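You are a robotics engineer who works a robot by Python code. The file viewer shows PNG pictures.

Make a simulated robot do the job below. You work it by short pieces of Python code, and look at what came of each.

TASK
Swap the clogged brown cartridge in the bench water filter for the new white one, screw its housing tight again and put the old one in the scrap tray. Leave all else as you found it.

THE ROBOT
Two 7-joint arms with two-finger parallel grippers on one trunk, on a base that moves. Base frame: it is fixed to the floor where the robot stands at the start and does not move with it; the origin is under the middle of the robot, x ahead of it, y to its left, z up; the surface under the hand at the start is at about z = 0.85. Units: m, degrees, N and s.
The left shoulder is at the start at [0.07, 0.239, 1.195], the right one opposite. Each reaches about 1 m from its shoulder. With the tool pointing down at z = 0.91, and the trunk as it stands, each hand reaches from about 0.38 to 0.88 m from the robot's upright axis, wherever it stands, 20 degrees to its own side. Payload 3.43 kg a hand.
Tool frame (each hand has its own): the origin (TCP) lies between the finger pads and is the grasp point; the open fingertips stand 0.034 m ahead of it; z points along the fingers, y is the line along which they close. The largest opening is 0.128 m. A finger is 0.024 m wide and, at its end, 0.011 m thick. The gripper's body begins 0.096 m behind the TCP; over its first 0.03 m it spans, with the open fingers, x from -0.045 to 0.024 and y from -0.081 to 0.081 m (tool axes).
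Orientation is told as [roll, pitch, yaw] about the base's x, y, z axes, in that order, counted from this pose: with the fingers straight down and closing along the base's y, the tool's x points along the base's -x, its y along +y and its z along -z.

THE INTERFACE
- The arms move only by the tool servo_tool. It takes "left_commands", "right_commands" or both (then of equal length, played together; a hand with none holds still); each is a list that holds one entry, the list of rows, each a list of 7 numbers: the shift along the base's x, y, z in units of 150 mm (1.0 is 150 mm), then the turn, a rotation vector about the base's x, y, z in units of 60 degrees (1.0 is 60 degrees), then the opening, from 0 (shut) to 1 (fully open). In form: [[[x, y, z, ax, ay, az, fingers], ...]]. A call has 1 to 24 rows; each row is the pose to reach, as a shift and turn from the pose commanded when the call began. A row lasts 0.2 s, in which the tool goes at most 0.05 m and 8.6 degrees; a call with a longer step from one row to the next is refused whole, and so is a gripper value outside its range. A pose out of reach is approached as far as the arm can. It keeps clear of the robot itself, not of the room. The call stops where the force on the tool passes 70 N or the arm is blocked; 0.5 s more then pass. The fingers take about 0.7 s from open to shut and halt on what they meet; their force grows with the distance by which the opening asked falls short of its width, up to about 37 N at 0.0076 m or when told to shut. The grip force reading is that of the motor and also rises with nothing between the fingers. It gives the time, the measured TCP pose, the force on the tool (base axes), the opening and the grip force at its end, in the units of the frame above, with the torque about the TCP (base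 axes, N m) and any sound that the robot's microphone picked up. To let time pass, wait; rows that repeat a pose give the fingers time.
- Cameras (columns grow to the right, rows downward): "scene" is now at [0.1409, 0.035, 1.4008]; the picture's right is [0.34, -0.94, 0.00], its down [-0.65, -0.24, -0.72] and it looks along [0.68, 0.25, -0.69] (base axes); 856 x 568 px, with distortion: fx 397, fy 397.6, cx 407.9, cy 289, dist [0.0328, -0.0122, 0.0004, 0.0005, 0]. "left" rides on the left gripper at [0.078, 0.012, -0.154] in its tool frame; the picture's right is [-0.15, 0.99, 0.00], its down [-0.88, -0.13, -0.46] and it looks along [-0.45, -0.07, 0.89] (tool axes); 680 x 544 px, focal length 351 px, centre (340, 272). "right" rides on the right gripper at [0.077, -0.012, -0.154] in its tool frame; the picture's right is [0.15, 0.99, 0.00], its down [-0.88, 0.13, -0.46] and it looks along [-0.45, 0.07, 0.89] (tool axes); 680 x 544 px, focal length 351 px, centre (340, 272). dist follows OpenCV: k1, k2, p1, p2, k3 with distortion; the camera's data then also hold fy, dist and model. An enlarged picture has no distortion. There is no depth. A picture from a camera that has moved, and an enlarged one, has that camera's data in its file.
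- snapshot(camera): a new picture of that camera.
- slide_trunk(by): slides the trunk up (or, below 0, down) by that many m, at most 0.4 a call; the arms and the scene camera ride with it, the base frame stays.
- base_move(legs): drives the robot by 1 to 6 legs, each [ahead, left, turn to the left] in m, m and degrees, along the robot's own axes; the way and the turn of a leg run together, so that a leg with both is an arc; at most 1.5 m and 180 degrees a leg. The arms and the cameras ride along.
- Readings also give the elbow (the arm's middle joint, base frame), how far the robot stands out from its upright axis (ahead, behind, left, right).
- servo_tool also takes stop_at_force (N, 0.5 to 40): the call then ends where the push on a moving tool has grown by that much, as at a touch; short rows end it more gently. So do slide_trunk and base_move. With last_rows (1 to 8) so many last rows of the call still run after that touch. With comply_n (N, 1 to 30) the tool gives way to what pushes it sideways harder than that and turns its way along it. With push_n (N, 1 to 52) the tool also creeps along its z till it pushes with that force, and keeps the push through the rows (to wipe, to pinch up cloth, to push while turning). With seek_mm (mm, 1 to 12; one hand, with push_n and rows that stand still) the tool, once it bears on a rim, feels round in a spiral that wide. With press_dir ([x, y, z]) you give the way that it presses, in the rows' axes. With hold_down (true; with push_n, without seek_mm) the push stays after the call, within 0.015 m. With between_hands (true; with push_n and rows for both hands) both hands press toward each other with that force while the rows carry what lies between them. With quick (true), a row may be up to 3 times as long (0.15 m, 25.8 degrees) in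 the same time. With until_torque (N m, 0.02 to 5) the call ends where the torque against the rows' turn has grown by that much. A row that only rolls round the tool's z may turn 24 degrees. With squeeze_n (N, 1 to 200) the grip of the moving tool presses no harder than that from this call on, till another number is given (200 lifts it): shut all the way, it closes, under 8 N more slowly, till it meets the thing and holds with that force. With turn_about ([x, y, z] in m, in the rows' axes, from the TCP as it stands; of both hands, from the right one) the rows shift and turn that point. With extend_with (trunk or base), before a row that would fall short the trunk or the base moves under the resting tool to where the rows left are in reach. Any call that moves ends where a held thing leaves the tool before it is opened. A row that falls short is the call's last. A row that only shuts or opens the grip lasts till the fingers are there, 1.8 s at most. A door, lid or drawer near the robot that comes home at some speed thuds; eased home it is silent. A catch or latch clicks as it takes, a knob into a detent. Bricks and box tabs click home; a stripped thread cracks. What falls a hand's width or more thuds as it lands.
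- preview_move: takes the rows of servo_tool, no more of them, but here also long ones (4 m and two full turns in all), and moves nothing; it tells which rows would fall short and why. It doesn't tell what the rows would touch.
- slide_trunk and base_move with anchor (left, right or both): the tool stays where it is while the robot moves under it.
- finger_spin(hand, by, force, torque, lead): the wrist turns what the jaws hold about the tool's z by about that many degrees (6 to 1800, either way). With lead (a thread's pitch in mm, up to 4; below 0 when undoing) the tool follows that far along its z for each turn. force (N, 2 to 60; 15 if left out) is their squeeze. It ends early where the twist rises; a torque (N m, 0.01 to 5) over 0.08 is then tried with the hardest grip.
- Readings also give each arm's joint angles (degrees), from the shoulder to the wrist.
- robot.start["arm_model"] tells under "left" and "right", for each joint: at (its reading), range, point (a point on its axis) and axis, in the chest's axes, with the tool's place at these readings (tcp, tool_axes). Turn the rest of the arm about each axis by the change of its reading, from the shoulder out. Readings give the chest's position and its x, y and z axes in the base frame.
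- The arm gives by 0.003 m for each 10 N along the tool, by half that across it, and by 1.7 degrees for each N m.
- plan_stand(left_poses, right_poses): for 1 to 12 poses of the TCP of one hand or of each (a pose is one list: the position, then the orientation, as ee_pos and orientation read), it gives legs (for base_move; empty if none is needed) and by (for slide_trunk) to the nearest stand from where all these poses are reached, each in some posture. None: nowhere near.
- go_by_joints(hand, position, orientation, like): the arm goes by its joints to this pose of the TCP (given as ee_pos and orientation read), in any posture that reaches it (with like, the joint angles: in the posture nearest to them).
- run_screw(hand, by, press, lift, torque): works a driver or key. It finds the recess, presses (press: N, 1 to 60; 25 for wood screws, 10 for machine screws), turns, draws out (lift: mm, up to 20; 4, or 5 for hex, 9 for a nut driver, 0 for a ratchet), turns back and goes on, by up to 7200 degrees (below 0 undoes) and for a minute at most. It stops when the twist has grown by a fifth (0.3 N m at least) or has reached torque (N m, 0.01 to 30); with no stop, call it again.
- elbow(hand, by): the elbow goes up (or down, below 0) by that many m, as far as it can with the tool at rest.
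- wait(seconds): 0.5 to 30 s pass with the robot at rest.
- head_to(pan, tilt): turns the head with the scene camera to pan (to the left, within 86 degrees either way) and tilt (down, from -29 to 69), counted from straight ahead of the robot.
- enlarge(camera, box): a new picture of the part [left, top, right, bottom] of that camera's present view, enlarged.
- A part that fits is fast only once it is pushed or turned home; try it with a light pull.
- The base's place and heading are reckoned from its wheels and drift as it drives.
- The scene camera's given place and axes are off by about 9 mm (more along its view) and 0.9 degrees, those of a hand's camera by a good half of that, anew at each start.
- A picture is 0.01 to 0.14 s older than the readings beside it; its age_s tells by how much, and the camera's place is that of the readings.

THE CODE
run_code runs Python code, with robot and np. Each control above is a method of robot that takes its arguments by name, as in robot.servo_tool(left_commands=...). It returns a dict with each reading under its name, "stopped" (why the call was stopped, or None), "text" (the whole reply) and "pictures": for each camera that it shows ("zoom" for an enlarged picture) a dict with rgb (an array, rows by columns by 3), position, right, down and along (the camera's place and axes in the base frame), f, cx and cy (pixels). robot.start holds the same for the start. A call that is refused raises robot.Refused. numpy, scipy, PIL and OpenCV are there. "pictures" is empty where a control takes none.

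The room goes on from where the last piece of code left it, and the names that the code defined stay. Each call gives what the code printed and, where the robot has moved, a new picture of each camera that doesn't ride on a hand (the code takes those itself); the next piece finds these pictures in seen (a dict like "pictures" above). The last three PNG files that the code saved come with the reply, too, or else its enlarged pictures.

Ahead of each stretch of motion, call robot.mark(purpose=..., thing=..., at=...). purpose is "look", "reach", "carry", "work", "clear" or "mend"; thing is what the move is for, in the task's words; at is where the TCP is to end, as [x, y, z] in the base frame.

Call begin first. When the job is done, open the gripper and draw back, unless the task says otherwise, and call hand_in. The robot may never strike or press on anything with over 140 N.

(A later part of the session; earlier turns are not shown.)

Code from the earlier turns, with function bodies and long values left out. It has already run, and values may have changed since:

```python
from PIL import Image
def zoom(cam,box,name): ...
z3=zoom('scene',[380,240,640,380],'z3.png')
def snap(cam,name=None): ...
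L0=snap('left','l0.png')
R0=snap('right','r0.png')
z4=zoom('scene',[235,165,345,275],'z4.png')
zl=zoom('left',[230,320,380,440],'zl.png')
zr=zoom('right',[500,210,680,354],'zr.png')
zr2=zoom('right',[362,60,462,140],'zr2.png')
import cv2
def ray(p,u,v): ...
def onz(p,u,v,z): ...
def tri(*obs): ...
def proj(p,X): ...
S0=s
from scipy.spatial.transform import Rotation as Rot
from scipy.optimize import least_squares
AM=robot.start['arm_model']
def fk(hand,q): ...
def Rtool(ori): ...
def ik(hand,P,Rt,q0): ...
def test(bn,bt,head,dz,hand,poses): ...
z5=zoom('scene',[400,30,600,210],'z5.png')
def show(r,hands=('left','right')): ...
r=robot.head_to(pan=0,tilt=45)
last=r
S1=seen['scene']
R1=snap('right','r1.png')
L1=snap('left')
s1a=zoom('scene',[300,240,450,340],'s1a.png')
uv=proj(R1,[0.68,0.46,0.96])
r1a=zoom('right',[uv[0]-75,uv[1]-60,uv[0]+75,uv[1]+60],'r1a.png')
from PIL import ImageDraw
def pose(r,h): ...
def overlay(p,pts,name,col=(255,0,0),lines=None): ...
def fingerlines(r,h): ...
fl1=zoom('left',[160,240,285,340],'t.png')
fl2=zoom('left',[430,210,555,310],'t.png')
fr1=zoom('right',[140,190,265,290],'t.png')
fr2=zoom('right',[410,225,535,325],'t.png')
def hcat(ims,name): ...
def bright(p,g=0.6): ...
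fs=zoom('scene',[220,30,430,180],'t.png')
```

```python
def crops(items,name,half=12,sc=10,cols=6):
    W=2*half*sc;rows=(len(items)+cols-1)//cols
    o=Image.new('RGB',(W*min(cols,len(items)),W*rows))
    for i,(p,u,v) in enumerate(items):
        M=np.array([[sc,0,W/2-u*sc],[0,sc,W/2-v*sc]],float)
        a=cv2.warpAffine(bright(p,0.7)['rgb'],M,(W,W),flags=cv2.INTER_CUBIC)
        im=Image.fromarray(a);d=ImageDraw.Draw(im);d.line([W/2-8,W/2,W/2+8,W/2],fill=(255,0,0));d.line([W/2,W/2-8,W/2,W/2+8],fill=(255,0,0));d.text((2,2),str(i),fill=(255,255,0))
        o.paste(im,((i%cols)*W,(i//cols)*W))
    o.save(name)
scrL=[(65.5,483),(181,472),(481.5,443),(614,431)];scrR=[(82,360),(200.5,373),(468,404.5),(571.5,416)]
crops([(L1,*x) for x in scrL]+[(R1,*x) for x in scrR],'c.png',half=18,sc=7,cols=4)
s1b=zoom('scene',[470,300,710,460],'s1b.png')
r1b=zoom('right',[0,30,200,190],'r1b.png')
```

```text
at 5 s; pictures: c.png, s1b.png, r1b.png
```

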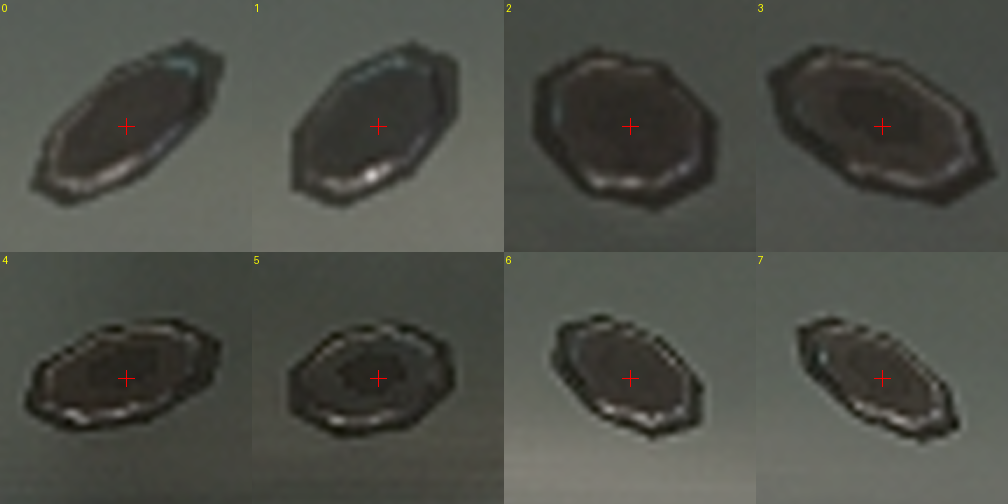

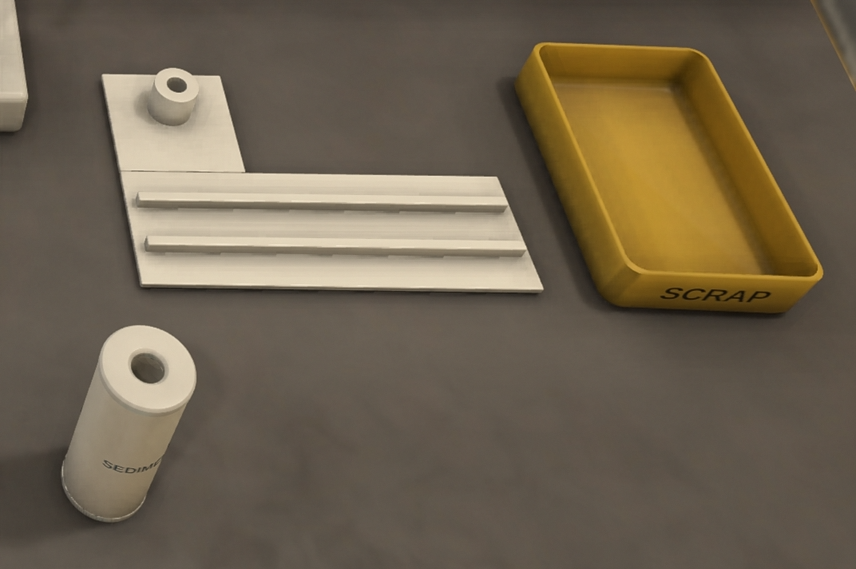

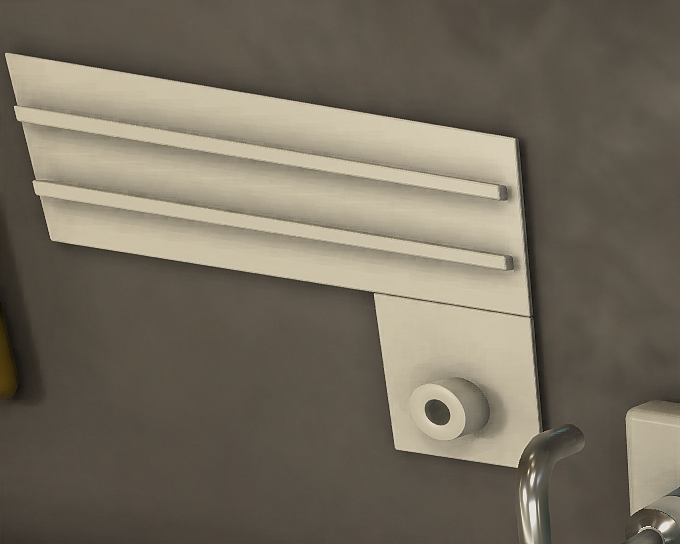

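```python
def Rc(p): 
    M=np.stack([p['right'],p['down'],p['along']],1);U,_,Vt=np.linalg.svd(M);return U@Vt
CAL={'scene':np.zeros(6),'left':np.zeros(6),'right':np.zeros(6)}
def cor(p,cam,c=None):
    c=CAL[cam] if c is None else c
    R=Rc(p);q=dict(p);q['position']=p['position']+R@c[:3];R2=R@Rot.from_rotvec(c[3:]).as_matrix()
    q['right'],q['down'],q['along']=R2.T;return q
# world observations: name, pic, cam, epoch, u, v
WO=[]
def add(name,*obs):
    for o in obs: WO.append((name,)+o)
add('newtop',(z3,'scene',0,96.5,291),(zr2,'right',0,379,287),(s1b,'scene',1,148,367))
add('cap1',(z4,'scene',0,309.5,88),(s1a,'scene',1,185,106),(r1a,'right',1,458,360))
add('cap2',(z4,'scene',0,541,99),(zr,'right',0,441,427),(s1a,'scene',1,452,110),(r1a,'right',1,158,322))
add('lab1',(z4,'scene',0,293,483),(zr,'right',0,504,71),(zl,'left',0,346,140),(s1a,'scene',1,136,515))
add('lab2',(z4,'scene',0,499,497),(zr,'right',0,269,96),(zl,'left',0,97,226),(s1a,'scene',1,379,518),(r1a,'right',1,298,76))
add('post',(z3,'scene',0,240,126),(R0,'right',0,361,268.5),(s1b,'scene',1,177,84.5),(r1b,'right',1,437,412))
add('pA',(z3,'scene',0,172,287),(R0,'right',0,379.5,186),(s1b,'scene',1,140,285),(r1b,'right',1,515,137))
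add('pB',(z3,'scene',0,549,315),(R0,'right',0,232.5,202),(s1b,'scene',1,543,290),(r1b,'right',1,5,52))
add('pC',(z3,'scene',0,531,224),(s1b,'scene',1,497,177),(r1b,'right',1,51,239))
add('pD',(z3,'scene',0,293,130),(s1b,'scene',1,219,76),(r1b,'right',1,395,449))
add('pE',(z3,'scene',0,183,124),(R0,'right',0,385,275),(s1b,'scene',1,102,74))
add('flange',(zl,'left',0,522,195),(s1a,'scene',1,70,431),(r1a,'right',1,603,254))
add('tcorner',(S0,'scene',0,182.5,362),(L0,'left',0,253,154),(S1,'scene',1,267,462))
add('shelfc',(z4,'scene',0,229,129),(s1a,'scene',1,17,102),(R1,'right',1,398.5,273))
add('shelfb',(zl,'left',0,654,337),(s1a,'scene',1,58,289),(r1a,'right',1,608,441))
# tool observations: hand, pic, cam, readings, id, u, v
TO=[]
for pic,idn,u,v in [(fl1,'f-+',358,93),(fl1,'f--',416,287),(fl2,'f++',132,91),(fl2,'f+-',131,295)]: TO.append(('left',pic,'left',last,idn,u,v))
for pic,idn,u,v in [(fr1,'f-+',465,91),(fr1,'f--',466,300),(fr2,'f++',193,75),(fr2,'f+-',136,262)]: TO.append(('right',pic,'right',last,idn,u,v))
for idn,u,v in [('f++',240,522),('f+-',257,488),('f-+',642,527),('s3',152,42),('s2',247,43),('s1',478,46),('s0',573,47)]: TO.append(('right',fs,'scene',last,idn,u,v))
for idn,u,v in [('s3',252,82),('s2',326,91),('s1',513,113),('s0',595,121),('f++',207,458),('f-+',535,520)]: TO.append(('right',z5,'scene',robot.start,idn,u,v))
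for idn,u,v in [('f++',456,533),('f-+',257,472),('f--',298,449)]: pass
for i,(u,v) in enumerate([(65.6,482.7),(180.6,471.7),(481,443.4),(613.9,431)]): TO.append(('left',L1,'left',last,'s%d'%i,u,v))
for i,(u,v) in enumerate([(81.6,359.6),(199.6,373.1),(467.8,404.3),(571,416.2)]): TO.append(('right',R1,'right',last,'s%d'%i,u,v))
def toolpt(idn,g,w):
    if idn[0]=='f':
        sy=1 if idn[1]=='+' else -1; sx=1 if idn[2]=='+' else -1
        return np.array([sx*g[4],sy*(w/2+g[5]),0.034+g[6]])
    i=int(idn[1]);return np.array([g[0],[-g[2],-g[3],g[3],g[2]][i],g[1]])
def BA(extra=None,verbose=True):
    names=sorted(set(o[0] for o in WO))
    X0=[tri(*[(cor(o[1],o[2]),o[4],o[5]) for o in WO if o[0]==nm])[0] for nm in names]
    g0=np.array([0.024,-0.105,0.055,0.03,0.012,0.0005,0.0])
    x0=np.r_[CAL['scene'],CAL['left'],CAL['right'],np.zeros(3),g0,np.ravel(X0)]
    def un(x): return dict(scene=x[:6],left=x[6:12],right=x[12:18]),x[18:21],x[21:28],dict(zip(names,x[28:].reshape(-1,3)))
    def f(x):
        C,dr,g,P=un(x);res=[]
        Rd=Rot.from_euler('z',dr[2]).as_matrix()
        for nm,p,cam,ep,u,v in WO:
            X=P[nm] if ep else Rd@P[nm]+np.array([dr[0],dr[1],0])
            sg=max(0.7,p['f']*0.0012)
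            res+=list((proj(cor(p,cam,C[cam]),X)-(u,v))/sg)
        for h,p,cam,rd,idn,u,v in TO:
            Pt,Rt=pose(rd,h);X=Pt+Rt@toolpt(idn,g,rd[h+'_gripper_width'])
            sg=max(0.7,p['f']*0.0018)
            res+=list((proj(cor(p,cam,C[cam]),X)-(u,v))/sg)
        res+=list(C['scene']/[.006,.006,.009,.01,.01,.01])+list(C['left']/[.004,.004,.005,.006,.006,.006])+list(C['right']/[.004,.004,.005,.006,.006,.006])
        res+=list(dr/[.005,.005,.005])+list((g-g0)/[.01,.01,.02,.02,.001,.001,.001])
        zs=[P[k][2] for k in ('pA','pB','pC','pD','pE')];res+=list((zs-np.mean(zs))/0.0005)
        res+=[(P['cap1'][2]-P['cap2'][2])/0.0005]
        if extra: res+=list(extra(C,P))
        return np.array(res)
    r=least_squares(f,x0,loss='soft_l1',x_scale=0.01)
    C,dr,g,P=un(r.x)
    if verbose:
        print('cost',r.cost)
        for k in C: print(k,C[k][:3]*1000,np.degrees(C[k][3:]))
        print('drift',dr,'g',g)
        for k in P: print(k,P[k])
        rr=r.fun
        for i,o in enumerate(WO):
            if np.hypot(*rr[2*i:2*i+2])>2: print('big',o[0],o[2],o[3],rr[2*i:2*i+2])
        for j,o in enumerate(TO):
            i=j+len(WO)
            if np.hypot(*rr[2*i:2*i+2])>2: print('big',o[0],o[2],o[4],rr[2*i:2*i+2])
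    return C,P,g
C,PW,g=BA()
```

```text
cost 29.67808245931266
scene [11.6182  9.9141 -9.0917] [-0.2634 -0.0915 -0.8013]
left [-1.2823 -8.8732  0.5301] [-0.0333  0.3567 -0.323 ]
right [ 4.5335  2.0593 -8.1879] [-0.4337 -0.2709 -0.4201]
drift [0.0005 0.0031 0.0025] g [ 0.0237 -0.1051  0.0534  0.0293  0.0118  0.0009  0.    ]
cap1 [0.6753 0.4972 1.022 ]
cap2 [0.6985 0.4158 1.0219]
flange [0.6701 0.5636 0.8517]
lab1 [0.6281 0.5161 0.8676]
lab2 [0.651  0.4336 0.867 ]
newtop [0.5156 0.1535 0.9587]
pA [0.6246 0.1471 0.8553]
pB [ 0.6792 -0.055   0.8554]
pC [ 0.7481 -0.0367  0.8555]
pD [0.78   0.1165 0.8555]
pE [0.7619 0.184  0.8554]
post [0.7458 0.1432 0.878 ]
shelfb [0.7372 0.5999 0.8525]
shelfc [0.7348 0.5974 0.9517]
tcorner [0.373  0.5028 0.8442]
big lab2 right 1 [4.765  0.0739]
at 5 s; pictures: none, as the robot has not moved
```

```python
WO=[o for o in WO if not (o[0]=='lab2' and o[2]=='right' and o[3]==1)]
CAL=C
C,PW,g=BA(verbose=False);CAL=C
print(PW['cap1'],PW['cap2'],PW['newtop'])
def circ(c,z,r,N=48):
    a=np.linspace(0,2*np.pi,N+1);return np.stack([c[0]+r*np.cos(a),c[1]+r*np.sin(a),np.full(N+1,z)],1)
H=PW['cap1'][:2]
ls=[circ(H,1.022,0.028),circ(H,1.0195,0.0305),circ(H,1.0,0.0305),circ(H,0.884,0.032),circ(H,0.903,0.031),circ(H,0.903,0.021)]
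a=overlay(bright(cor(s1a,'scene')),[],'t.png',lines=ls);b=overlay(bright(cor(r1a,'right')),[],'t.png',lines=ls)
hcat([a,b],'o1.png')
N=PW['newtop'][:2]
ls=[circ(N,0.9587,0.0195),circ(N,0.9587,0.0075),circ(N,0.853,0.021)]
a=overlay(bright(cor(s1b,'scene')),[],'t.png',lines=ls);b=overlay(bright(cor(zr2,'right')),[],'t.png',lines=ls)
hcat([a,b],'o2.png')
for nm,uv in dict(fl=(634,274),fr=(826,278),bl=(535,43),br=(699,49)).items(): print(nm,onz(cor(s1b,'scene'),*uv,0.882))
print(tri((cor(s1b,'scene'),634,274),(cor(z3,'scene'),624,292)),onz(cor(s1b,'scene'),612,305,0.853))
```

```text
[0.675  0.4972 1.0221] [0.6982 0.4157 1.022 ] [0.5154 0.1535 0.9588]
fl [ 0.6811 -0.0882  0.882 ]
fr [ 0.7055 -0.1815  0.882 ]
bl [ 0.8319 -0.0537  0.882 ]
br [ 0.8537 -0.1451  0.882 ]
(array([ 0.6685, -0.0801,  0.8969]), [0.0006, 0.0006]) [ 0.6812 -0.0894  0.853 ]
at 5 s; pictures: o1.png, t.png, o2.png
```

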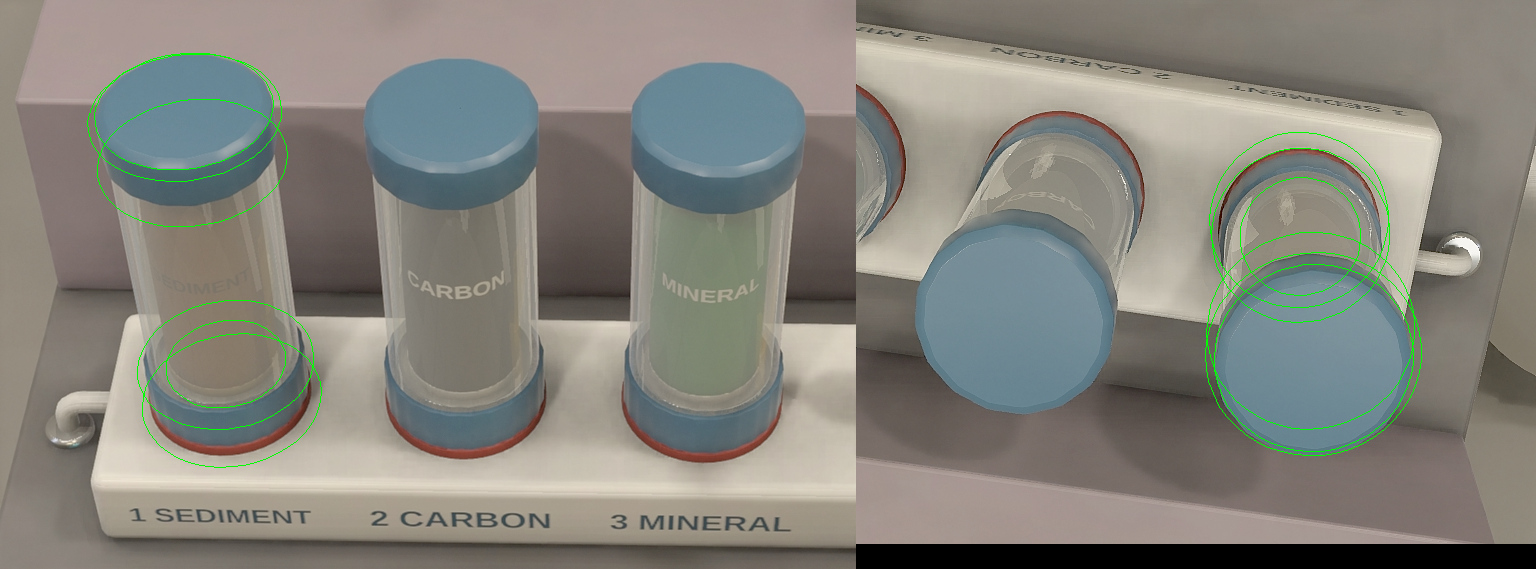

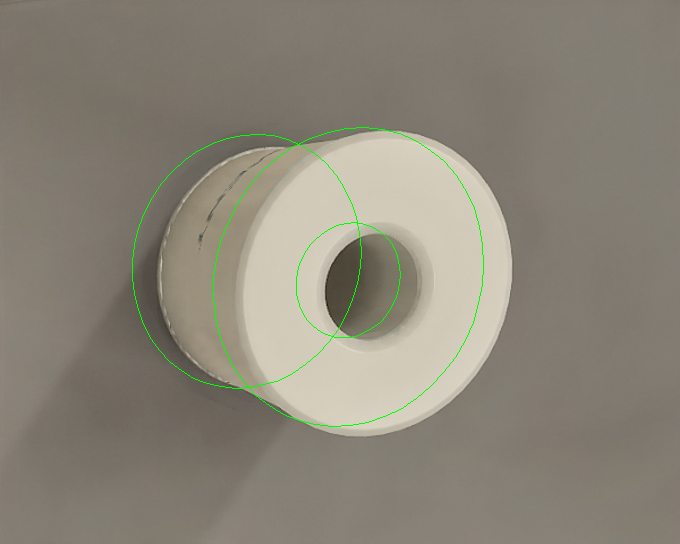

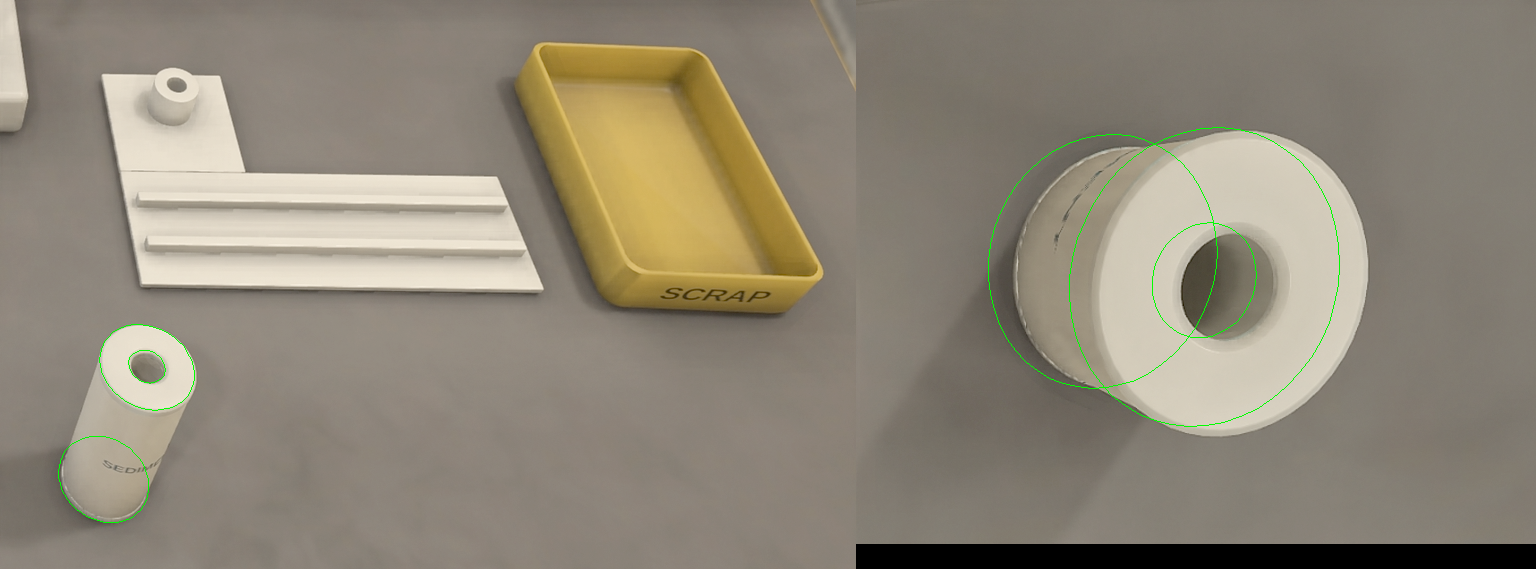

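```python
from scipy.interpolate import CubicSpline, PchipInterpolator
CMD={h:[np.array(last[h+'_ee_pos']),Rtool(last[h+'_orientation']),1.0] for h in ('left','right')}
def sync(h,r=None):
    r=r or last; CMD[h][0]=np.array(r[h+'_ee_pos']);CMD[h][1]=Rtool(r[h+'_orientation'])
def ease(N,a=0.25):
    # trapezoid-like smooth profile
    tt=(np.arange(N*20)+.5)/(N*20);v=np.minimum(1,np.minimum(tt,1-tt)/a) if a>0 else np.ones_like(tt)
    c=np.cumsum(v);return (c/c[-1])[19::20]
def path(h,wps,N,rotvec=None,ori=None,op=None,a=0.25,rspan=(0,1),ospan=(0,1)):
    P0,R0_,o0=CMD[h];pts=np.array([P0]+[np.array(w,float) for w in wps])
    s_=ease(N,a);d=np.r_[0,np.cumsum(np.linalg.norm(np.diff(pts,axis=0),axis=1))]
    if d[-1]<1e-6: Ps=np.tile(P0,(N,1))
    else: Ps=PchipInterpolator(d/d[-1],pts)(s_)
    if ori is not None: rotvec=np.degrees(Rot.from_matrix(Rtool(ori)@R0_.T).as_rotvec())
    rv=np.zeros(3) if rotvec is None else np.array(rotvec,float)
    op=o0 if op is None else op
    sp=lambda x,q:np.clip((x-q[0])/(q[1]-q[0]),0,1)
    return [list(map(float,np.r_[(Ps[i]-P0)/0.15,rv*sp(s_[i],rspan)/60,o0+(op-o0)*sp(s_[i],ospan)])) for i in range(N)]
def go(left=None,right=None,quiet=False,**kw):
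    global last
    a={}
    if left is not None:a['left_commands']=[left]
    if right is not None:a['right_commands']=[right]
    r=robot.servo_tool(**a,**kw);last=r
    for h,rows in (('left',left),('right',right)):
        if rows is None: continue
        e=np.array(rows[-1]);CMD[h]=[CMD[h][0]+e[:3]*0.15,Rot.from_rotvec(np.radians(e[3:6]*60)).as_matrix()@CMD[h][1],float(e[6])]
        if r['stopped']: sync(h,r)
    if not quiet:
        show(r,[h for h,x in (('left',left),('right',right)) if x is not None])
        known=('clock','left_','right_','trunk','robot x','stands','chest','head')
        for l in r['text'].split('\n'):
            if not l.startswith(known): print('  >',l)
    return r
def pv(left=None,right=None):
    a={}
    if left is not None:a['left_commands']=[left]
    if right is not None:a['right_commands']=[right]
    print(robot.preview_move(**a)['text'])
for yaw in (15,-30,-75,-120):
    lr=path('left',[[0.56,0.68,1.17],[H[0],H[1],1.085]],22,ori=[0,0,yaw],op=0.62)
    rr=path('right',[[0.63,0.19,1.17]],22,ori=[0,0,15],op=0.5)
    print(yaw);pv(lr,rr)
# own model: track the left arm along the path
def track(h,rows,q=None):
    q=np.array(last[h+'_joint angles']) if q is None else q
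    B=np.array(last['chest position']);Rb=np.array(last['chest axes']).T
    for e in rows:
        e=np.array(e);P=CMD[h][0]+e[:3]*.15;R=Rot.from_rotvec(np.radians(e[3:6]*60)).as_matrix()@CMD[h][1]
        q,er=ik(h,Rb.T@(P-B),Rb.T@R,q);print(np.round(q),round(er,1))
track('left',lr)
```

```text
15
left hand would fall short: row 17, 18, 19, 20, 21, 22 (row 17: joint 1, 2 at its end (1 is at the shoulder); short by 0.015 m and 0.0 degrees; the last pose is in reach with the trunk moved by 0.1 m; with extend_with the robot looks for a place from which the rows are in reach)
-30
left hand would fall short: row 17, 18, 19, 20, 21, 22 (row 17: joint 1, 2 at its end (1 is at the shoulder); short by 0.014 m and 1.0 degrees; the last pose is in reach with the trunk moved by 0.1 m; with extend_with the robot looks for a place from which the rows are in reach)
-75
left hand would fall short: row 17, 18, 19, 20, 21, 22 (row 17: joint 1, 2 at its end (1 is at the shoulder); short by 0.013 m and 2.0 degrees; the last pose is in reach with the trunk moved by 0.1 m; with extend_with the robot looks for a place from which the rows are in reach)
-120
left hand would fall short: row 17, 18, 19, 20, 21, 22 (row 17: joint 1, 2 at its end (1 is at the shoulder); short by 0.013 m and 3.0 degrees; the last pose is in reach with the trunk moved by 0.1 m; with extend_with the robot looks for a place from which the rows are in reach)
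[ 11. 103.  -2. 107. 105. -95.  15.] 0.0
[  6. 104.   1. 107. 106. -93.  14.] 0.0
[ -0. 107.   6. 107. 108. -90.  11.] 0.0
[ -7. 110.  10. 107. 110. -86.   7.] 0.0
[-15. 113.  15. 106. 112. -83.   2.] 0.0
[-21. 117.  19. 106. 114. -79.  -4.] 0.0
[-27. 121.  23. 105. 115. -77. -10.] 0.0
[-32. 125.  27. 104. 117. -75. -16.] 0.0
[-36. 128.  30. 103. 118. -73. -21.] 0.0
[-40. 131.  33. 101. 119. -72. -27.] 0.0
[-43. 134.  36. 100. 119. -71. -33.] 0.0
[-46. 137.  39.  98. 120. -71. -40.] 0.0
[-49. 140.  42.  97. 120. -70. -46.] 0.0
[-52. 143.  44.  95. 120. -70. -51.] 0.0
[-58. 144.  53.  93. 115. -73. -55.] 0.0
[-63. 144.  60.  94. 111. -75. -59.] 10.9
[-63. 144.  59.  97. 110. -70. -64.] 34.5
[-63. 144.  58.  99. 109. -67. -69.] 54.7
[-63. 144.  58. 101. 109. -64. -73.] 70.7
[-63. 144.  57. 102. 108. -62. -75.] 82.3
[-63. 144.  57. 102. 108. -61. -77.] 89.3
[-63. 144.  57. 103. 108. -60. -77.] 91.6
at 5 s; pictures: scene
```

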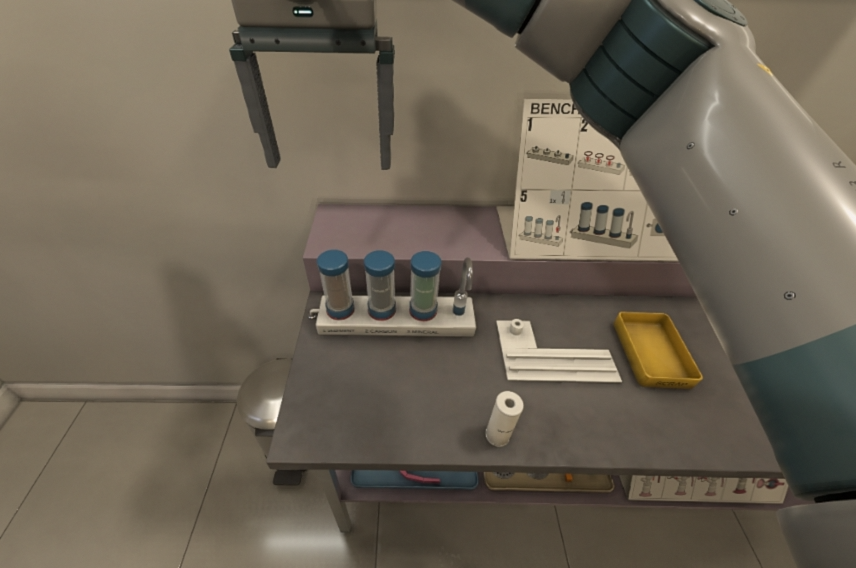

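```python
def chest(r=None):
    r=r or last;return np.array(r['chest position']),np.array(r['chest axes']).T
def ikw(h,P,ori,q0):
    B,Rb=chest();return ik(h,Rb.T@(np.array(P)-B),Rb.T@Rtool(ori),q0)
def fkw(h,q):
    B,Rb=chest();p,R,pts=fk(h,q);return Rb@p+B,Rb@R,[Rb@x+B for x in pts]
qL=np.array(last['left_joint angles'])
print(fkw('left',qL)[0],last['left_ee_pos'])
rng=np.random.default_rng(0);rg=np.array(AM['left']['range']);sol=[]
for i in range(60):
    q,e=ikw('left',[H[0],H[1],1.10],[0,0,-75],rng.uniform(rg[:,0],rg[:,1]))
    if e<1: sol.append(q)
sol.sort(key=lambda q:np.linalg.norm((q-qL)[:6]))
for q in sol: print(np.round(q),np.round(np.linalg.norm((q-qL)[:6])),fkw('left',q)[2][3])
```

```text
[0.2998 0.878  1.197 ] [0.3027, 0.8814, 1.1933]
[  77.   22.  -61.   85.   75. -112.  -34.] 123.0 [0.4179 0.6825 1.2179]
[  77.   22.  -61.   85.   75. -112.  -34.] 123.0 [0.4179 0.6825 1.2179]
[  77.   22.  -61.   85.   75. -112.  -34.] 123.0 [0.4179 0.6825 1.2179]
[  77.   22.  -61.   85.   75. -112.  -34.] 123.0 [0.4179 0.6825 1.2179]
[ 89.  26. -82.  85.  89. -97. -31.] 135.0 [0.411  0.7043 1.2935]
[ 109.   23. -115.   85.  109.  -75.  -35.] 168.0 [0.4045 0.6858 1.411 ]
[ 111.   22. -120.   85.  113.  -72.  -36.] 174.0 [0.404  0.6771 1.4285]
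[ 123.   12. -144.   85.  -44.   56.  132.] 292.0 [0.4043 0.6091 1.5048]
[ 123.   12. -144.   85.  -44.   56.  132.] 292.0 [0.4043 0.6091 1.5048]
[ 120.   16. -136.   85.  -53.   61.  137.] 293.0 [0.4036 0.6356 1.4827]
[ 112.   21. -121.   85.  -66.   71.  143.] 295.0 [0.4039 0.6744 1.4331]
[ 99.  26. -98.  85. -82.  87. 148.] 300.0 [0.4074 0.7033 1.3495]
[ 93.  26. -88.  85. -88.  94. 149.] 304.0 [0.4096 0.7055 1.3134]
[  77.   22.  -61.   85. -105.  112.  146.] 318.0 [0.418  0.6824 1.218 ]
[  77.   22.  -61.   85. -105.  112.  146.] 318.0 [0.418  0.6824 1.218 ]
at 5 s; pictures: none, as the robot has not moved
```

```python
qT,e=ikw('left',[H[0],H[1],1.11],[0,0,-165],[95,26,-92,85,95,-90,-121]);print(qT,e)
for a in np.linspace(0,1,11):
    p,R,pts=fkw('left',qL+(qT-qL)*a);print(round(a,1),p,R[:,2],'elbow',pts[3])
rr=path('right',[[0.62,0.17,1.17]],10,ori=[0,0,15],op=0.5);pv(right=rr);track('right',rr[-1:])
```

```text
[  96.0921   26.0082  -91.9439   84.4904   95.3578  -91.2686 -121.5801] 5.032822175027799e-05
0.0 [0.2998 0.878  1.197 ] [ 0.0022  0.0005 -1.    ] elbow [-0.0356  0.8548  1.3916]
0.1 [0.3148 0.8734 1.1495] [ 0.0453 -0.1186 -0.9919] elbow [-0.0287  0.8659  1.3347]
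0.2 [0.345  0.8551 1.106 ] [ 0.0735 -0.2261 -0.9714] elbow [-0.0045  0.8724  1.2828]
0.3 [0.387  0.8243 1.071 ] [ 0.082  -0.315  -0.9456] elbow [0.0347 0.8738 1.2402]
0.4 [0.4361 0.783  1.0475] [ 0.0702 -0.3787 -0.9229] elbow [0.0858 0.8695 1.2101]
0.5 [0.4872 0.7341 1.0361] [ 0.0423 -0.4108 -0.9108] elbow [0.1449 0.8591 1.1948]
0.6 [0.5361 0.6809 1.036 ] [ 0.0066 -0.4064 -0.9137] elbow [0.2075 0.842  1.1955]
0.7 [0.5798 0.6271 1.0452] [-0.026  -0.3621 -0.9318] elbow [0.269  0.8181 1.2119]
0.8 [0.6171 0.5766 1.0614] [-0.0438 -0.2774 -0.9598] elbow [0.3253 0.7871 1.2426]
0.9 [0.6483 0.5324 1.0831] [-0.0371 -0.1546 -0.9873] elbow [0.3726 0.7492 1.2849]
1.0 [0.675  0.4972 1.11  ] [-0. -0. -1.] elbow [0.4082 0.7048 1.3355]
every row is in reach
[  89.   38.  -70.  113.  -83.  108. -103.] 0.0
at 5 s; pictures: scene
```

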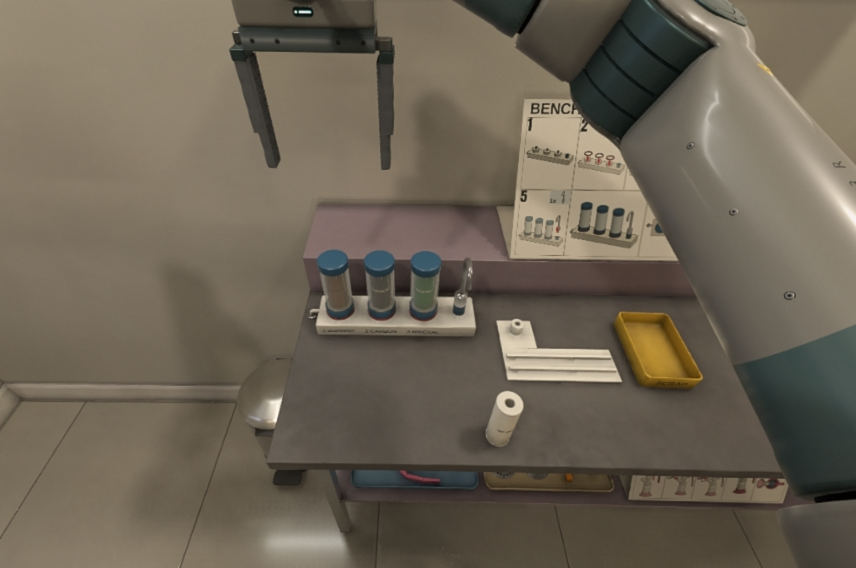

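```python
robot.mark(purpose='clear',thing='room over the filter housing',at=[0.62,0.17,1.17])
go(right=rr)
qT,e=ikw('left',[H[0],H[1],1.13],[0,0,-165],[104,25,-105,85,103,-82,-123]);print(qT,e)
robot.mark(purpose='reach',thing='housing of the brown cartridge',at=[float(H[0]),float(H[1]),1.13])
try:
    r=robot.go_by_joints(hand='left',position=[float(H[0]),float(H[1]),1.13],orientation=[0,0,-165],like=[float(x) for x in qT]);last=r;print(r['text'])
    CMD['left']=[np.array([H[0],H[1],1.13]),Rtool([0,0,-165]),1.0]
except robot.Refused as ex: print('refused',ex)
```

```text
t 8.9 stopped None
right pos [0.6173, 0.1688, 1.1705] ori [0.1, -0.1, 15.2] F [-0.1, -0.3, 0.3] T [0.01, 0.0, -0.03] w 0.0641 g 0.0 q [101.6, 40.2, -87.2, 114.5, -77.8, 95.5, -105.0]
  > right joints allow a turn about the tool's z of: [300.0, -70.0]
[ 105.078    24.9961 -104.4248   83.8698  104.531   -83.7491 -123.6758] 9.65874983390951e-05
clock: 14.5
left_ee_pos: [0.6756, 0.4991, 1.1304]
left_orientation: [-0.1, -0.3, -164.9]
left_contact_force: [-0.2, -0.3, -0.9]
left_torque: [-0.03, 0.02, -0.01]
left_gripper_width: 0.1279
left_grip_force: 0.1
left_joint angles: [103.4, 25.8, -100.4, 84.9, 102.3, -86.8, -122.3]
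left_elbow: [0.4007, 0.7003, 1.3807]
right_ee_pos: [0.6178, 0.1669, 1.1706]
right_orientation: [0.1, -0.1, 15.1]
right_contact_force: [0.4, 0.4, -0.4]
right_torque: [-0.01, -0.05, -0.02]
right_gripper_width: 0.0641
right_grip_force: 0.2
right_joint angles: [101.7, 40.2, -86.7, 114.8, -77.6, 95.8, -104.6]
right_elbow: [0.5822, -0.1701, 1.3663]
trunk travel left (down, up): [-0.774, 0.166]
robot x, y, heading: [0.0592, 0.1997, 15.0]
stands out: [0.774, 0.299, 0.475, 0.562]
chest position: [0.0663, 0.1995, 1.2946]
chest axes: [[0.9658, 0.2593, -0.0045], [-0.2593, 0.9658, 0.0003], [0.0044, 0.0009, 1.0]]
head pan, tilt: [-0.1, 45.0]
at 14 s; pictures: scene
```

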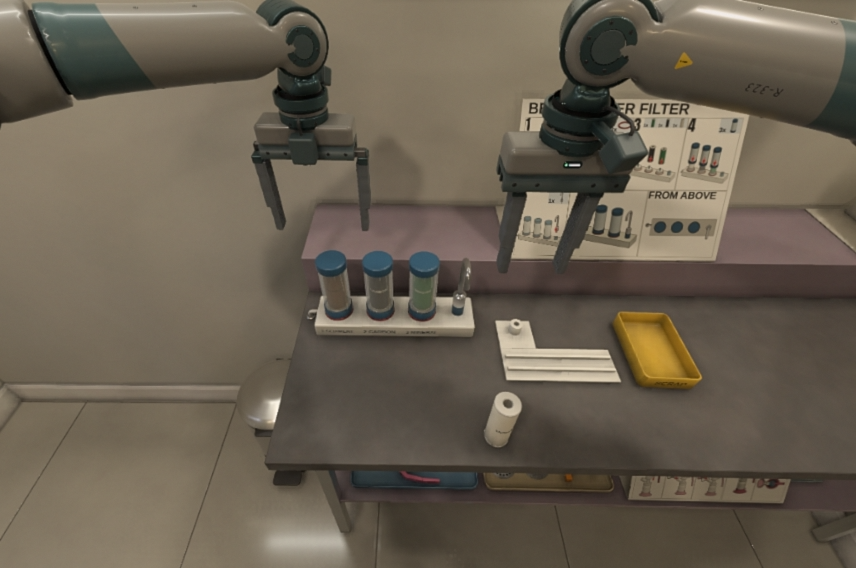

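```python
S2=seen['scene'];rd2=last
L2=snap('left','l2.png');R2=snap('right','r2.png')
def zat(cam,X,half,name='t.png',base=None):
    p=cor(base,cam);u,v=proj(p,X);h,w=base['rgb'].shape[:2];hy=half*h/w
    u=np.clip(u,half,w-half);v=np.clip(v,hy,h-hy)
    return zoom(cam,[float(u-half),float(v-hy),float(u+half),float(v+hy)],name)
l2a=zat('left',[H[0],H[1],1.0],75,base=L2)
ls=[circ(H,1.022,0.0255),circ(H,1.0195,0.028),circ(H,0.885,0.029)]
a=overlay(bright(cor(l2a,'left')),[[H[0],H[1],1.022]],'t.png',lines=ls)
r2a=zat('right',[N[0],N[1],0.95],60,base=R2)
b=overlay(bright(cor(r2a,'right')),[[N[0],N[1],0.9587]],'t.png',lines=[circ(N,0.9587,0.0195),circ(N,0.9587,0.0075),circ(N,0.853,0.0205)])
import os;os.remove('t.png')
hcat([a,b],'o.png')
```

```text
at 14 s; pictures: l2.png, r2.png, o.png
```

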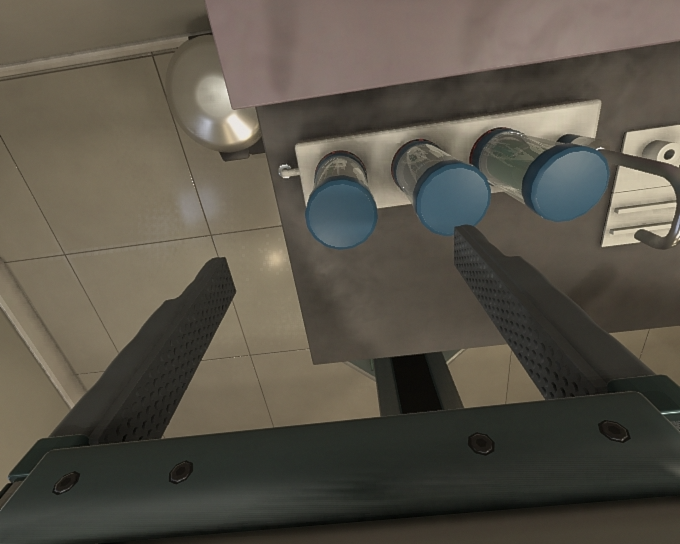

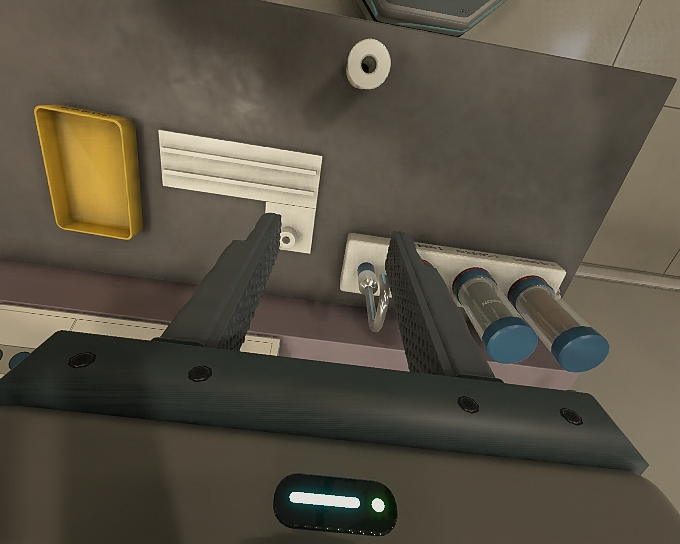

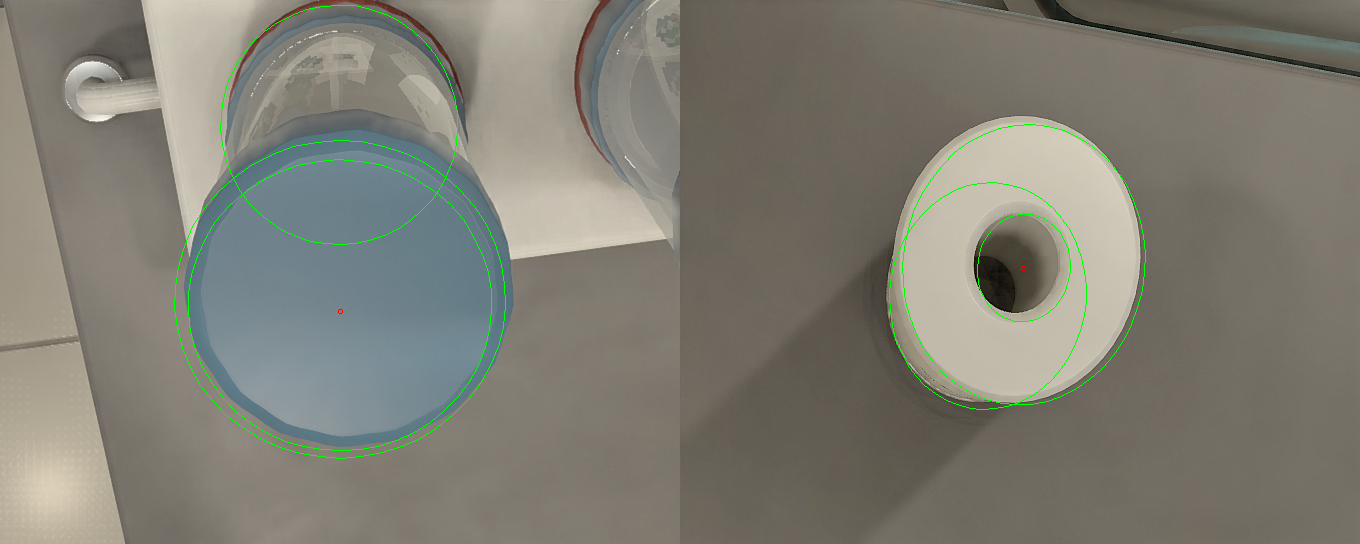

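```python
items=[]
for p,cam in ((L2,'left'),(R2,'right')):
    for k in ('cap2','post','pA','pB','pC','pD','pE','tcorner','shelfc','shelfb','cap1'):
        u,v=proj(cor(p,cam),PW[k])
        if 5<u<675 and 5<v<400: items.append((p,u,v));print(len(items)-1,cam,k,round(u,1),round(v,1))
crops(items,'c.png',half=12,sc=9,cols=6)
l2b=zoom('left',[395,145,520,245],'l2b.png')
r2b=zoom('right',[470,280,620,400],'r2b.png')
```

```text
0 left cap2 451.7 203.1
1 left post 668.1 154.0
2 left pA 600.1 246.7
3 left pE 625.2 131.4
4 left tcorner 312.5 362.3
5 left shelfc 230.4 112.2
6 left shelfb 252.9 104.1
7 left cap1 339.4 219.9
8 right cap2 513.6 347.1
9 right post 286.5 240.9
10 right pA 323.3 156.6
11 right pB 159.2 130.2
12 right pC 163.3 185.9
13 right pD 263.7 247.9
14 right pE 310.7 254.6
15 right tcorner 674.4 81.7
16 right shelfc 581.6 374.2
17 right shelfb 545.8 333.1
18 right cap1 585.9 355.6
at 14 s; pictures: c.png, l2b.png, r2b.png
```

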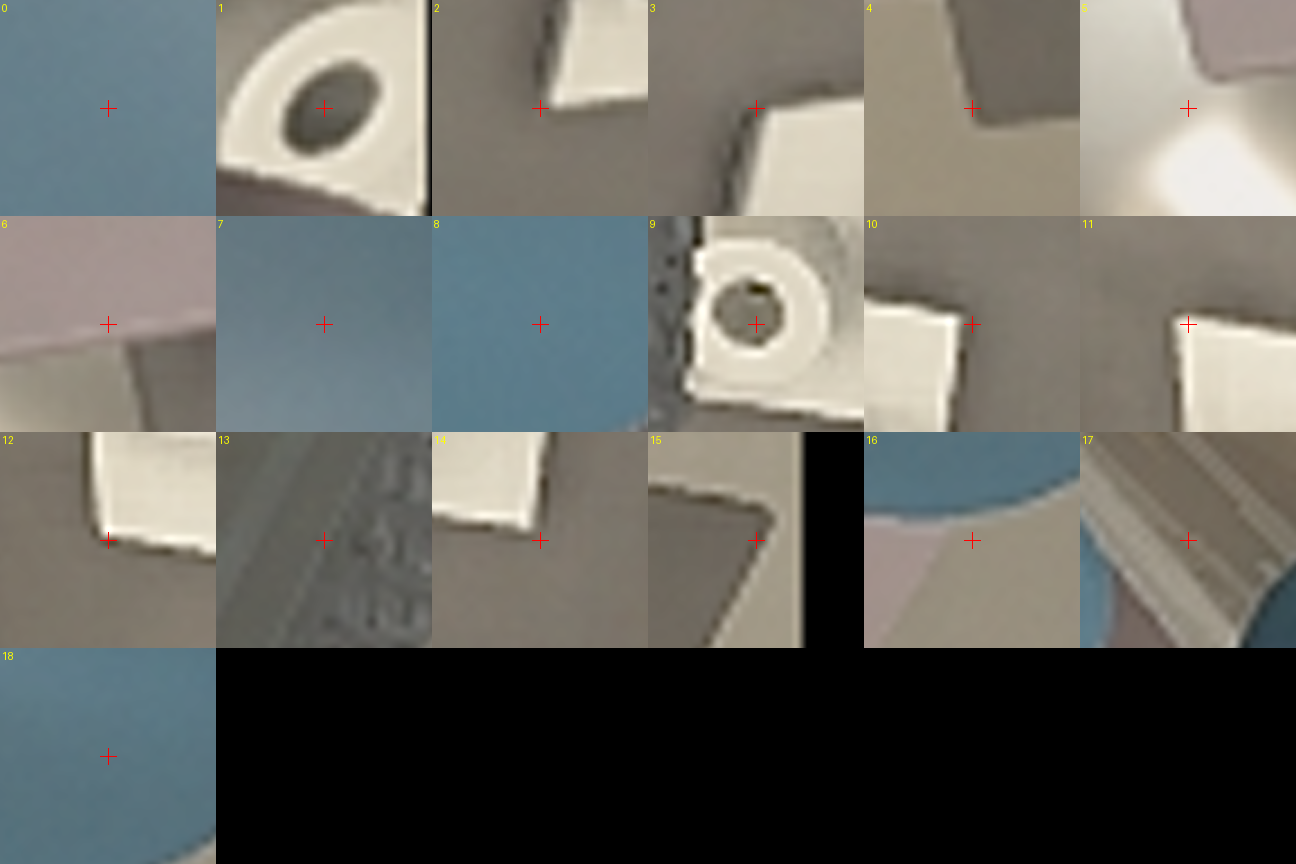

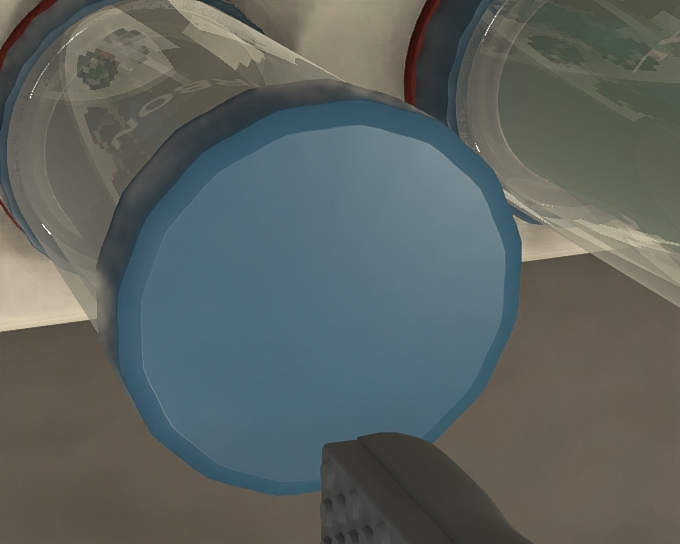

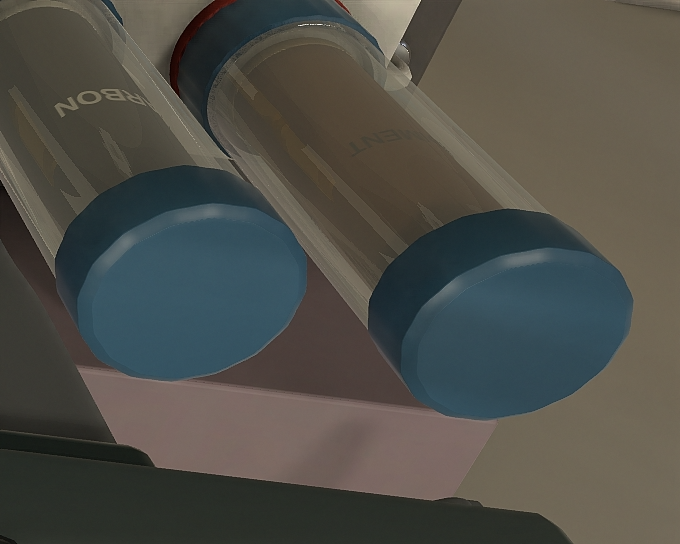

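```python
def cc(p,cam,name,r,u,v):
    q=cor(p,cam);X=PW[name];e=proj(q,circ(X,X[2],r));off=proj(q,X)-(e.max(0)+e.min(0))/2
    return (p,cam,1,u+off[0],v+off[1])
WO=[(o[0],)+cc(o[1],o[2],o[0],0.025,o[4],o[5])[:2]+(o[3],)+cc(o[1],o[2],o[0],0.025,o[4],o[5])[3:] if o[0] in('cap1','cap2') else o for o in WO if o[0] not in ('tcorner',)]
add('cap1',cc(l2a,'left','cap1',0.025,349.5,294),cc(r2b,'right','cap1',0.025,522,340))
add('cap2',cc(l2b,'left','cap2',0.025,323,304),cc(r2b,'right','cap2',0.025,197,299))
add('newtop',(r2a,'right',1,337,264))
add('post',(L2,'left',1,668.9,154.1),(R2,'right',1,285.6,239.6))
add('pA',(L2,'left',1,601.3,246.6),(R2,'right',1,322,155.8))
add('pB',(R2,'right',1,157.9,129.6));add('pC',(R2,'right',1,162.9,185.2))
add('pE',(L2,'left',1,626,131.7),(R2,'right',1,309.7,253.3))
add('shelfc',(L2,'left',1,232,109.3))
add('flange',(l2a,'left',1,96,88))
C,PW,g=BA();CAL=C
print(onz(cor(l2a,'left'),*cc(l2a,'left','cap1',0.025,349.5,294)[3:],PW['cap1'][2]))
```

```text
cost 33.05937303328303
scene [ 9.4033  8.6368 -9.9746] [-0.4313  0.1679 -0.7307]
left [-1.2519 -8.5913  0.4673] [ 0.048   0.3203 -0.333 ]
right [ 4.8949  2.3437 -8.1915] [-0.3453 -0.4408 -0.3305]
drift [0.0009 0.0045 0.0014] g [ 0.0237 -0.1053  0.0532  0.0292  0.0117  0.0009  0.0001]
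cap1 [0.6766 0.4961 1.0209]
cap2 [0.6988 0.4142 1.0211]
flange [0.6701 0.562  0.8501]
lab1 [0.628  0.5149 0.8661]
lab2 [0.6508 0.4324 0.8656]
newtop [0.5151 0.1521 0.9577]
pA [0.624  0.145  0.8544]
pB [ 0.6782 -0.0578  0.8545]
pC [ 0.7472 -0.0395  0.8546]
pD [0.7795 0.114  0.8546]
pE [0.7611 0.1817 0.8544]
post [0.7453 0.1409 0.8767]
shelfb [0.7382 0.599  0.8497]
shelfc [0.7365 0.597  0.9488]
big cap2 right 1 [-1.5342 -1.6569]
[0.6768 0.496  1.0209]
at 14 s; pictures: none, as the robot has not moved
```

```python
H=np.array([0.6767,0.4961]);N=PW['newtop'][:2].copy()
sync('left');sync('right')
robot.mark(purpose='reach',thing='housing of the brown cartridge',at=[0.6767,0.4961,1.018])
go(left=path('left',[[H[0],H[1],1.066]],7,ori=[0,0,-190],op=0.54,ospan=(0,0.5)))
L3=snap('left');rd3=last
l3a=zat('left',[H[0],H[1],1.015],110,base=L3)
ls=[circ(H,1.021,0.0252),circ(H,1.0185,0.028),circ(H,0.884,0.029)]
overlay(bright(cor(l3a,'left')),[[H[0],H[1],1.021]],'o.png',lines=ls+fingerlines(last,'left'))
```

```text
t 16.4 stopped None
left pos [0.6765, 0.4951, 1.0656] ori [0.0, 0.0, 170.0] F [-0.6, 0.4, -0.1] T [0.01, -0.03, 0.03] w 0.0689 g 0.0 q [97.1, 25.9, -100.0, 86.0, 96.7, -83.5, -145.8]
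  > left joints allow a turn about the tool's z of: [20.0, -330.0]
at 16 s; pictures: scene, t.png, o.png
```

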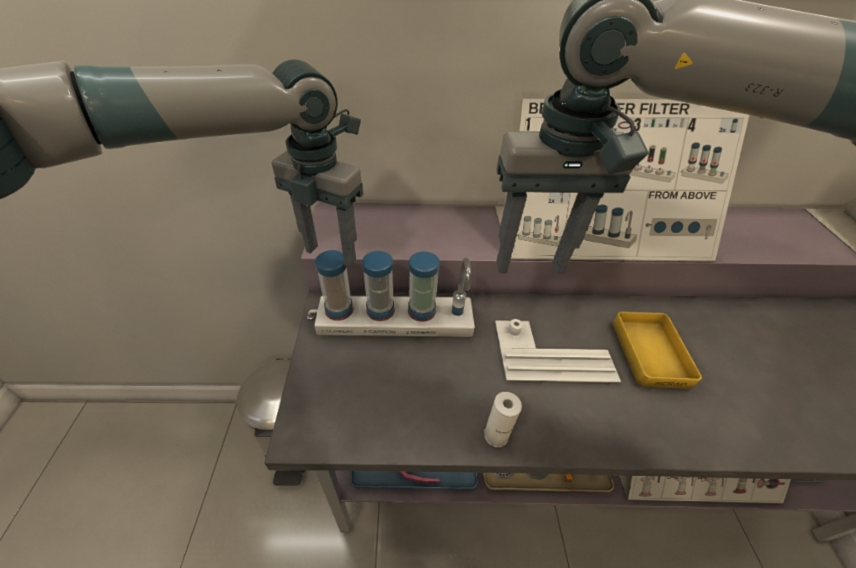

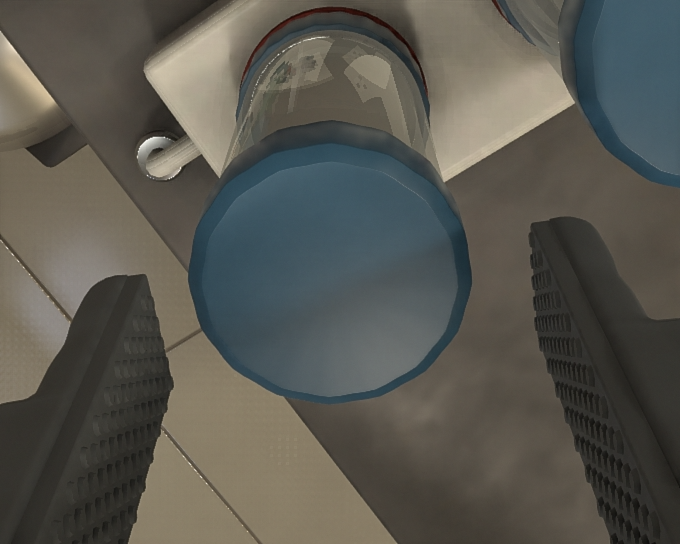

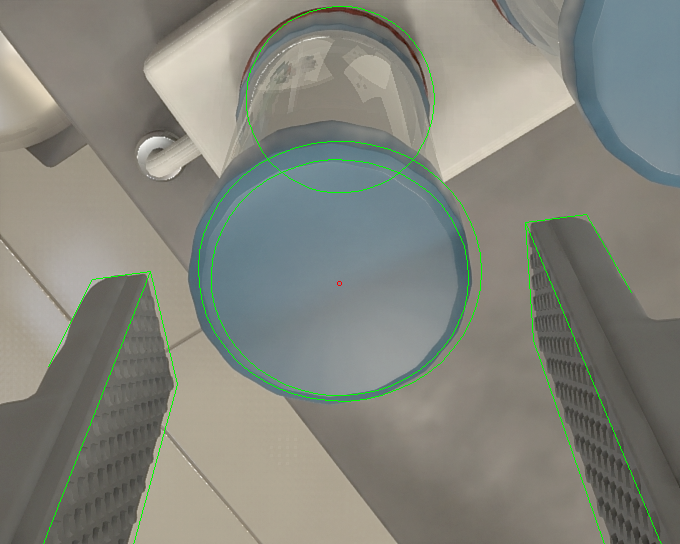

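```python
def fitcirc(q,z,pts,r=None):
    P=np.array([onz(q,u,v,z)[:2] for u,v in pts])
    f=lambda x:np.linalg.norm(P-x[:2],axis=1)-(x[2] if r is None else r)
    s_=least_squares(f,np.r_[P.mean(0),0.02]);return s_.x,np.abs(s_.fun).max()
q=cor(l3a,'left')
print(fitcirc(q,1.021,[(202,278),(458,275),(330,162),(330,397),(240,195),(420,193),(236,358),(422,360)]))
print(fitcirc(q,1.0185,[(189,280),(471,277),(330,143),(330,404)]))
print(l3a['position'],L3['position'],last['left_ee_pos'])
r=robot.snapshot(camera='left');print(r.keys());print(r['pictures']['left']['position'])
q=cor(l2a,'left')
print(fitcirc(q,1.021,[(201,290),(498,292),(355,150),(345,436)]))
```

```text
(array([0.6771, 0.4979, 0.0251]), np.float64(0.000305112359519015))
(array([0.6768, 0.4981, 0.028 ]), np.float64(0.00010654323788718278))
[0.7513 0.4702 1.2198] [0.7513 0.4702 1.2198] [0.6765, 0.4951, 1.0656]
dict_keys(['stopped', 'text', 'taken', 'pictures'])
[0.7513 0.4702 1.2198]
(array([0.677, 0.496, 0.025]), np.float64(2.404787024610014e-05))
at 16 s; pictures: none, as the robot has not moved
```

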